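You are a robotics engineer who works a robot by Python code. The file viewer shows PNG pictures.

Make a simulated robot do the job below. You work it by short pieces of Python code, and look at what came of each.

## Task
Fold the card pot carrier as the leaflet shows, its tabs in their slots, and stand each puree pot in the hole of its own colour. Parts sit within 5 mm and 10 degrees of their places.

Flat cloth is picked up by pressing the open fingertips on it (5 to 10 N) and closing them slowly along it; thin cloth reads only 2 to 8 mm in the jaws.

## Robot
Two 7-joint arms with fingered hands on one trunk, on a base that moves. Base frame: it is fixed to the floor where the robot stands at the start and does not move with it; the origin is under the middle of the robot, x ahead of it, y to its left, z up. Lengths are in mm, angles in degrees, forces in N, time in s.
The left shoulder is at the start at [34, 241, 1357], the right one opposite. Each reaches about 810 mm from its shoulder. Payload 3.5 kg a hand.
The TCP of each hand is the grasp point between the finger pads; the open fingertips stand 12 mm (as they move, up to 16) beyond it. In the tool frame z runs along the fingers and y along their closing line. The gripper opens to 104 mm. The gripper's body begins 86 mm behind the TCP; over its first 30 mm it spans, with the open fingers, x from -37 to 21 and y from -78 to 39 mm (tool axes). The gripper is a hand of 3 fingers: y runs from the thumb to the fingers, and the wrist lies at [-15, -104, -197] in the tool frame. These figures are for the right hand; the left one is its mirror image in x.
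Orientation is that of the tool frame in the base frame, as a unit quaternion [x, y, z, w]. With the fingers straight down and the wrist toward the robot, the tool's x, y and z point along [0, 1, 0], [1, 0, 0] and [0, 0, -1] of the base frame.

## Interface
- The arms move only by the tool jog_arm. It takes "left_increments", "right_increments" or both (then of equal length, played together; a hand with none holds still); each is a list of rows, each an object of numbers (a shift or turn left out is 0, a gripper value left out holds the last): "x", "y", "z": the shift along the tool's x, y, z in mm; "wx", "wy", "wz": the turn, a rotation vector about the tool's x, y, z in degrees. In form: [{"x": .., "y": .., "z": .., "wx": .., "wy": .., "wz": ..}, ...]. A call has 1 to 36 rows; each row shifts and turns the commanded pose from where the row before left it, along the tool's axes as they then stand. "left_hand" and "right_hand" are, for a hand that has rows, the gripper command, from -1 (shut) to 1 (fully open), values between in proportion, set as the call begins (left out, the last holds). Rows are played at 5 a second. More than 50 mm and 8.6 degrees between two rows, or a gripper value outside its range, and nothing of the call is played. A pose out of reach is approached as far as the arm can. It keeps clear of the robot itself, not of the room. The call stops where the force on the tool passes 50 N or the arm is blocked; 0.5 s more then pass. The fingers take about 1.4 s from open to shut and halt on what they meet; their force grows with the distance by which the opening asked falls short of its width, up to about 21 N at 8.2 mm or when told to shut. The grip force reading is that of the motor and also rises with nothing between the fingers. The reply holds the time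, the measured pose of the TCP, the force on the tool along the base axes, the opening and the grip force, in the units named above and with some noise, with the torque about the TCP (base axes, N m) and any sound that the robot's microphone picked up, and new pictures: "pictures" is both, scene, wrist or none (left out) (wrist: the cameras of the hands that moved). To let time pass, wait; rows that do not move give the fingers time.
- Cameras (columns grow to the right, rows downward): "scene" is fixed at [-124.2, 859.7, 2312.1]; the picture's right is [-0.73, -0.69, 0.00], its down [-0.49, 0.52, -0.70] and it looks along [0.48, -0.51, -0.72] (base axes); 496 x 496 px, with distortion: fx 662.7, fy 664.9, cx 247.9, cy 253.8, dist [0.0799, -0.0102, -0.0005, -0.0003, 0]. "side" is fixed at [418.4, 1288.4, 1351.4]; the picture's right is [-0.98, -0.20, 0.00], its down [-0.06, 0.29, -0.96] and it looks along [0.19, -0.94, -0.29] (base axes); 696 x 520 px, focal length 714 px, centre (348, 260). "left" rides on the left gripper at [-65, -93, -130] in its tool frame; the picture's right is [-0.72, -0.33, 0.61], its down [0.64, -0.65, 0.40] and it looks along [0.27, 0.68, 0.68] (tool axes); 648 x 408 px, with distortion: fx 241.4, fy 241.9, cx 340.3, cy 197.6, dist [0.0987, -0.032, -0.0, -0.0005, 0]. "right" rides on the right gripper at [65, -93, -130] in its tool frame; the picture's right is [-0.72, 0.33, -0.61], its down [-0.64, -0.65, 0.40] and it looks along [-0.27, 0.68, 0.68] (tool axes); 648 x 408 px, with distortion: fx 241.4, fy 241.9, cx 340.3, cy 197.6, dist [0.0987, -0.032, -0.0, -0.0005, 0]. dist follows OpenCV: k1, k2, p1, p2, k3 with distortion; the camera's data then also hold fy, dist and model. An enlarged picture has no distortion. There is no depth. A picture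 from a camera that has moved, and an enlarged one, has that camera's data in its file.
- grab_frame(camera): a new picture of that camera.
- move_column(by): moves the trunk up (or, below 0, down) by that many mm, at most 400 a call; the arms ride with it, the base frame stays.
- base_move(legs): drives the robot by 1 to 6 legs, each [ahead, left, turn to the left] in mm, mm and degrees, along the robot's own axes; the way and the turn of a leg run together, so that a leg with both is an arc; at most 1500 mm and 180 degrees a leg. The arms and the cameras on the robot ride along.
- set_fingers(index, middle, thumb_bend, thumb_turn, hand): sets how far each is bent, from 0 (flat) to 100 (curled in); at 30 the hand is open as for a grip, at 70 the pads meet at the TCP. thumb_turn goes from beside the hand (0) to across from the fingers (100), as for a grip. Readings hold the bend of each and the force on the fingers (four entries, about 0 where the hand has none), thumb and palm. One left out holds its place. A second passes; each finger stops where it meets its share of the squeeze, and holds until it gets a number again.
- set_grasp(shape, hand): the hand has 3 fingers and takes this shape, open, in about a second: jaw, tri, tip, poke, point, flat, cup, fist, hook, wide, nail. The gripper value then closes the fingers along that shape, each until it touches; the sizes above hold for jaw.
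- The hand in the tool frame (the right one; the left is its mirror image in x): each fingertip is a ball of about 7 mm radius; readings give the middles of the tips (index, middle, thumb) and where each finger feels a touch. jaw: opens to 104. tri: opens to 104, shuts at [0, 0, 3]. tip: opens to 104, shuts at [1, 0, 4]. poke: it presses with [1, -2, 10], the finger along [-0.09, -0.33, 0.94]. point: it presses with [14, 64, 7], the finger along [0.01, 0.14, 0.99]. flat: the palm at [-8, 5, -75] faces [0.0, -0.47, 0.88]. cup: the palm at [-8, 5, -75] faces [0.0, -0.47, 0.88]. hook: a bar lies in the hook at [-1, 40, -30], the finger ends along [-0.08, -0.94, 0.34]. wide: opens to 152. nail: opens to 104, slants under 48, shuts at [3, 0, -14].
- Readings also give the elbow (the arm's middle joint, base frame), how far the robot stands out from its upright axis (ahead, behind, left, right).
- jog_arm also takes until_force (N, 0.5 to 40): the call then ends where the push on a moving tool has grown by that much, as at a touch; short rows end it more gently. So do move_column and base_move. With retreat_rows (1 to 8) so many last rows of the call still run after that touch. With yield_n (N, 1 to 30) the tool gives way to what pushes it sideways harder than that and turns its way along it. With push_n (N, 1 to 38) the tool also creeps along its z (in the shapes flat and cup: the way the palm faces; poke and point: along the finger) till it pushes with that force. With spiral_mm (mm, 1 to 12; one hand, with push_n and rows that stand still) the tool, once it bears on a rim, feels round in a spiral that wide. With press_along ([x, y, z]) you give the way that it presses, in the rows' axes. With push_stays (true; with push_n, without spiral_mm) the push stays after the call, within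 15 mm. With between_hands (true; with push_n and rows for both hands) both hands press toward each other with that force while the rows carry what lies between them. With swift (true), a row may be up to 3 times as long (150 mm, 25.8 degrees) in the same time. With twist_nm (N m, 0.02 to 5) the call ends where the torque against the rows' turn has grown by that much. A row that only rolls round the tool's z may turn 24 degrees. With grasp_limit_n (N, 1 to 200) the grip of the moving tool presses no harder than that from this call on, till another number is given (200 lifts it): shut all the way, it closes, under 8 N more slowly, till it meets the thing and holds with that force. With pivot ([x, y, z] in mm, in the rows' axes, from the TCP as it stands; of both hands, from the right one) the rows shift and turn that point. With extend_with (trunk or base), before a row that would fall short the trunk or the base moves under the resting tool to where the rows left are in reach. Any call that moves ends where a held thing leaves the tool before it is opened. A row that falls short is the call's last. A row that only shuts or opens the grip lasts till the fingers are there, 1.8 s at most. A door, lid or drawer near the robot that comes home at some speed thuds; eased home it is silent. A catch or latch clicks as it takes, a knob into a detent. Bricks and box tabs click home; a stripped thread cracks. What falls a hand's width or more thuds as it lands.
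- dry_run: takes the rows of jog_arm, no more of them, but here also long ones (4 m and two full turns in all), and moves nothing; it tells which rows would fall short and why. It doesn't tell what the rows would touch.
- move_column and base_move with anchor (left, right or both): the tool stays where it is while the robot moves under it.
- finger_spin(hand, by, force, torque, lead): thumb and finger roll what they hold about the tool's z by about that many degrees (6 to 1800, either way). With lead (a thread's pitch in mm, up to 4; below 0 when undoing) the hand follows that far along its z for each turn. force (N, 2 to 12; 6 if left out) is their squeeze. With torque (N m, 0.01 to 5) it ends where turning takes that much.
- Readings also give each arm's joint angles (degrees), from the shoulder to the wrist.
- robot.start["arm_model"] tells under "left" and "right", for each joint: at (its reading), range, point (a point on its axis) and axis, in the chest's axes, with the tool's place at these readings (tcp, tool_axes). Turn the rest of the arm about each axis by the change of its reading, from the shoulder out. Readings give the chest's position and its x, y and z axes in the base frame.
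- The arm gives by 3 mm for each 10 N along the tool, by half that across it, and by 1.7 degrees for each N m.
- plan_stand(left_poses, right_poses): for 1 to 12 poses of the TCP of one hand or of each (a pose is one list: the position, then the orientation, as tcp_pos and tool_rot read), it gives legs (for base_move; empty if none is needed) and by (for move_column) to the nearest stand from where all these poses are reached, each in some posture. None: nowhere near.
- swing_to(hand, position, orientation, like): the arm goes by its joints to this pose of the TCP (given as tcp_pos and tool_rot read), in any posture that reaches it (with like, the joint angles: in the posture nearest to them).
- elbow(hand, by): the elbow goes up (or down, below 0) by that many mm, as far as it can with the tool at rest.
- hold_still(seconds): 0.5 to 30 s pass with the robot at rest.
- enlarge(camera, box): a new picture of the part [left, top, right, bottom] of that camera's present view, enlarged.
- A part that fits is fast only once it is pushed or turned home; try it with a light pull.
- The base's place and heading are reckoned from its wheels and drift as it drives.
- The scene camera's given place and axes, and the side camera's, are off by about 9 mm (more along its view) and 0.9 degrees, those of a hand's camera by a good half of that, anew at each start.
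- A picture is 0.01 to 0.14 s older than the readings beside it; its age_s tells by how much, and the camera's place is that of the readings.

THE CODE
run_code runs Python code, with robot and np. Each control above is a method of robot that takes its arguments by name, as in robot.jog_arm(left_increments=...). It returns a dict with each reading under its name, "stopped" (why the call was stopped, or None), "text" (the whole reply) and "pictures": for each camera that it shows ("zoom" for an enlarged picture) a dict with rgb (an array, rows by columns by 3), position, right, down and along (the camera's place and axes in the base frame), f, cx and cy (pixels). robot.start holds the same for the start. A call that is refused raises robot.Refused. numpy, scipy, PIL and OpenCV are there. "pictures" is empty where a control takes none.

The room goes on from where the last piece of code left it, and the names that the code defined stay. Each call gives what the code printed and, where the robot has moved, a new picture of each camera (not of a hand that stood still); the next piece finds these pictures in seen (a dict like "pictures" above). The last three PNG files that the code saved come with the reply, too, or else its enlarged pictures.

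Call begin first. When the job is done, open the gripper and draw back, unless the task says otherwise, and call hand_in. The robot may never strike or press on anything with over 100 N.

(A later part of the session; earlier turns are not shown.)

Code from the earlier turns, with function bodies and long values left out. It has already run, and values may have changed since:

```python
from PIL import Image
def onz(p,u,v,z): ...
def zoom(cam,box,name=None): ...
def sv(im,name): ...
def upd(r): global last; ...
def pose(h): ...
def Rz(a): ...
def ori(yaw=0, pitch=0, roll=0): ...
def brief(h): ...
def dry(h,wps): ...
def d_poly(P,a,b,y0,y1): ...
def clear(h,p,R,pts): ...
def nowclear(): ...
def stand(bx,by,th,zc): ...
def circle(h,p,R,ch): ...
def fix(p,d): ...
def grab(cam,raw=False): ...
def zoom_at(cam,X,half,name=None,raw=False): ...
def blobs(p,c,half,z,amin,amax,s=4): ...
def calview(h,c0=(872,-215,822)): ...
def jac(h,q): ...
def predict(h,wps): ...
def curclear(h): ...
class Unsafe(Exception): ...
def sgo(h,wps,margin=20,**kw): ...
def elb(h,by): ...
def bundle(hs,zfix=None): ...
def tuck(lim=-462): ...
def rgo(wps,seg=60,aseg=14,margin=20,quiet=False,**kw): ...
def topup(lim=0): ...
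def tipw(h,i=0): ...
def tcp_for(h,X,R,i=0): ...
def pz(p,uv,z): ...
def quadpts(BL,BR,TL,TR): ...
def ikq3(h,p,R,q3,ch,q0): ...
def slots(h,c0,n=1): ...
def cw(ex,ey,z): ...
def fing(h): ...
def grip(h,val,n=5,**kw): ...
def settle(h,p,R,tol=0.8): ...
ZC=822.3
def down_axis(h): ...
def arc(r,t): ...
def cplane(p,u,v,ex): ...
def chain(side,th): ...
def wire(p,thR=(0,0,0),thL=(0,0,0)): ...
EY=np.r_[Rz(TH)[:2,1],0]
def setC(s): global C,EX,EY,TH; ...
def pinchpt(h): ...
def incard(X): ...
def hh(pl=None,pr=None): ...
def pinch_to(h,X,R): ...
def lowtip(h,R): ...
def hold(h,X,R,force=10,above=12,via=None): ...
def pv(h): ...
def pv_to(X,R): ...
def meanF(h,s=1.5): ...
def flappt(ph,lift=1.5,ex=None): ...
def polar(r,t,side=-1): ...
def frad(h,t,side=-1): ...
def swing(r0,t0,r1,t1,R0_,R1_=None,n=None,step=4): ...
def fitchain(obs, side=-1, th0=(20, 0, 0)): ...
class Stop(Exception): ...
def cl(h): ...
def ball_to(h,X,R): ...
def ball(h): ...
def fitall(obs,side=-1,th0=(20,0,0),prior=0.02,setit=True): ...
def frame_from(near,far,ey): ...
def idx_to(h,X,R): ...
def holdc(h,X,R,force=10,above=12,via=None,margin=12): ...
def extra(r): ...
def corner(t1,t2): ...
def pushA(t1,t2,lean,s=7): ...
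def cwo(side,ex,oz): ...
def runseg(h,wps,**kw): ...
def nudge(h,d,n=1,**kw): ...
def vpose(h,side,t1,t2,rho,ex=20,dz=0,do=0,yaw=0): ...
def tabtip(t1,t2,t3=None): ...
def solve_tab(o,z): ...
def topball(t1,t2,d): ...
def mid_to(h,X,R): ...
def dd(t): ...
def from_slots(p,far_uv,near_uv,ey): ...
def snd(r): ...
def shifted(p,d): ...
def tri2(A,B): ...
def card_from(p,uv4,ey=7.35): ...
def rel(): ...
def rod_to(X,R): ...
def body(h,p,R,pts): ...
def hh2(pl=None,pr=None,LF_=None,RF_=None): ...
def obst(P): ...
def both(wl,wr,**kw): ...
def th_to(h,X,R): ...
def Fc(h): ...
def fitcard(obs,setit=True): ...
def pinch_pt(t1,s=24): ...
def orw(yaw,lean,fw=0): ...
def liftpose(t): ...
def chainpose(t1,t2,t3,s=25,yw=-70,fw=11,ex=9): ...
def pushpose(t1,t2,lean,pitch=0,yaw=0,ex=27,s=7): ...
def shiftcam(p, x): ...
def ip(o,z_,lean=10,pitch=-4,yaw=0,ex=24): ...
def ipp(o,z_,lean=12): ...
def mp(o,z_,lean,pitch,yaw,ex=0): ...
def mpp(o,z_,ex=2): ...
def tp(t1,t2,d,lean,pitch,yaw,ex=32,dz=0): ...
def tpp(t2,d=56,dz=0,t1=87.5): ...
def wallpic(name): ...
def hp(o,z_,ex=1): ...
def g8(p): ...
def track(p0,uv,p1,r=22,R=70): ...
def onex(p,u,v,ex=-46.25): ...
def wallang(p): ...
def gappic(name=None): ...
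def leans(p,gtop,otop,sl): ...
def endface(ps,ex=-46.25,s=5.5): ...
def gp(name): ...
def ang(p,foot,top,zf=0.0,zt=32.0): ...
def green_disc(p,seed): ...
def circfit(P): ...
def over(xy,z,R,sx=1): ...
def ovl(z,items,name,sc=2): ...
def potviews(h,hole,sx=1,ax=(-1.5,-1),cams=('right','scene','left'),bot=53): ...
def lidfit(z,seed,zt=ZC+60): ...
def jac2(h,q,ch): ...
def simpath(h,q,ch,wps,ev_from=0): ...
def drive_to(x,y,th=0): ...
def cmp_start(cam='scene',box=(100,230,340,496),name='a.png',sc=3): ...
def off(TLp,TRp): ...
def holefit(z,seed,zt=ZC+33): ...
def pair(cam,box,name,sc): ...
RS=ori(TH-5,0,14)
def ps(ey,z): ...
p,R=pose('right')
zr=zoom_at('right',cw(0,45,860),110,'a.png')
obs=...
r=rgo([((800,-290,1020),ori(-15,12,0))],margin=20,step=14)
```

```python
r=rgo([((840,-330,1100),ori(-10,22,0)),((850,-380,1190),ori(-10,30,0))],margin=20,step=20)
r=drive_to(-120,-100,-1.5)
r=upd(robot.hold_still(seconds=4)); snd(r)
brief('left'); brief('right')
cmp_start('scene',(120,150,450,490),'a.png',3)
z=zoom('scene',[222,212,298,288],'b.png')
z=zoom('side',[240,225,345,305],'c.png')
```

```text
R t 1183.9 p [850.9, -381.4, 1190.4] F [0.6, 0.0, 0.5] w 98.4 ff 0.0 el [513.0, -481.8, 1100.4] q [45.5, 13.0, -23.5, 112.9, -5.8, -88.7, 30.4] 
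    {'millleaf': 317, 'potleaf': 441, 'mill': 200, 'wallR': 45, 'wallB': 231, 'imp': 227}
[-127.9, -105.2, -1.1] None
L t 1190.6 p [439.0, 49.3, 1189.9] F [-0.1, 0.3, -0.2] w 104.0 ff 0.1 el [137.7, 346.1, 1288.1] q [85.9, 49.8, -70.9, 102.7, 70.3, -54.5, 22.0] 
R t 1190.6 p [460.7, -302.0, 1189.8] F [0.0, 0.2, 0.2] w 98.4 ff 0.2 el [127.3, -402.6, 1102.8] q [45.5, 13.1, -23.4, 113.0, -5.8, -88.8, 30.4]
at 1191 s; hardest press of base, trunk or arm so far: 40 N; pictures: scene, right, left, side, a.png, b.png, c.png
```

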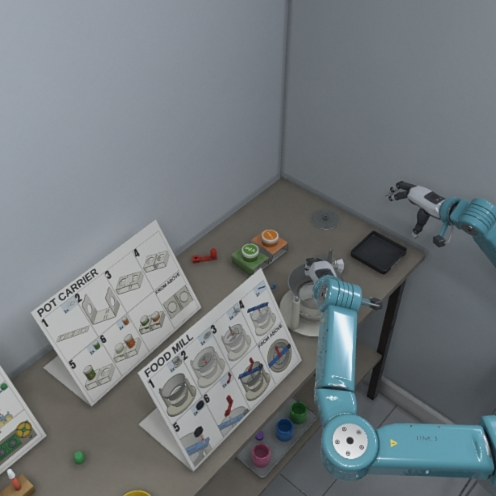

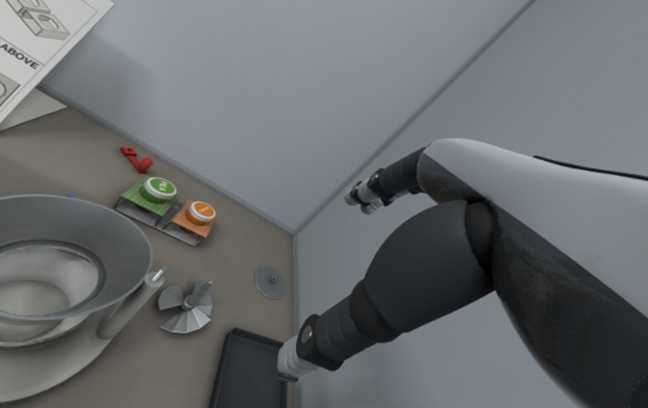

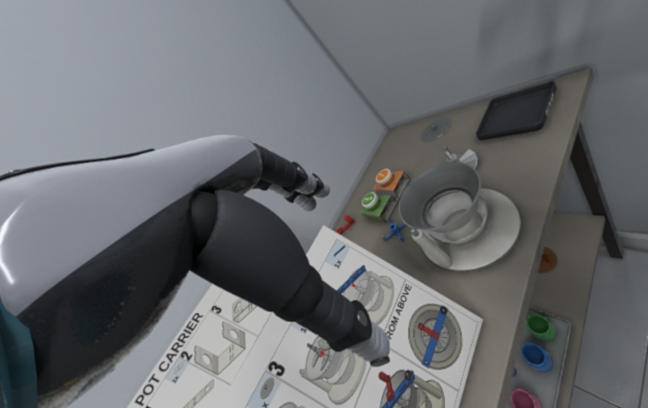

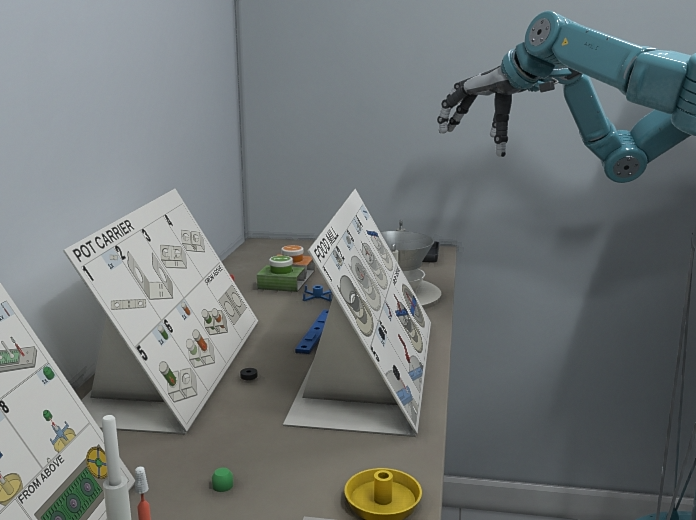

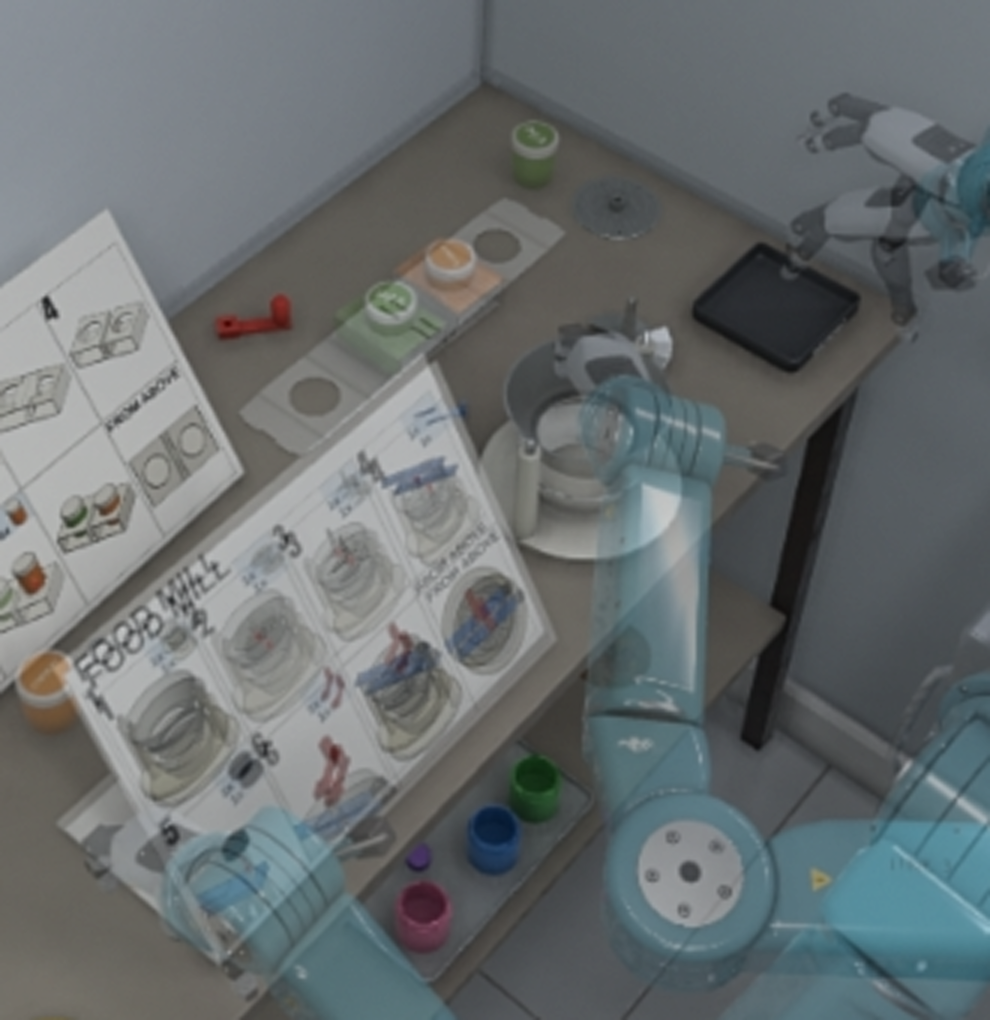

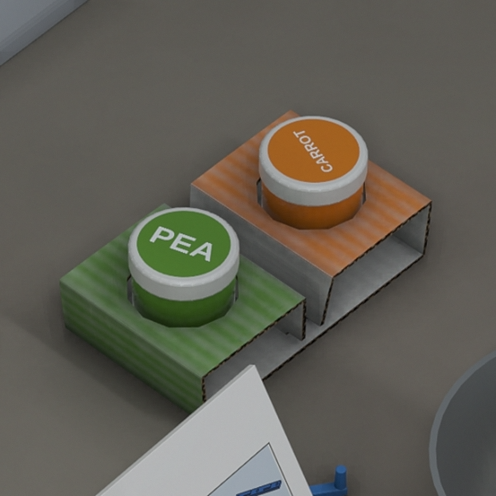

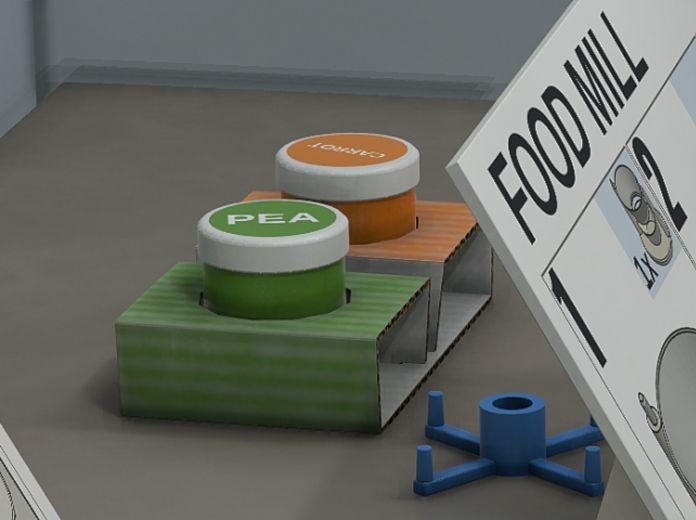

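Request:
hand_in()

```text
Handed in.
```

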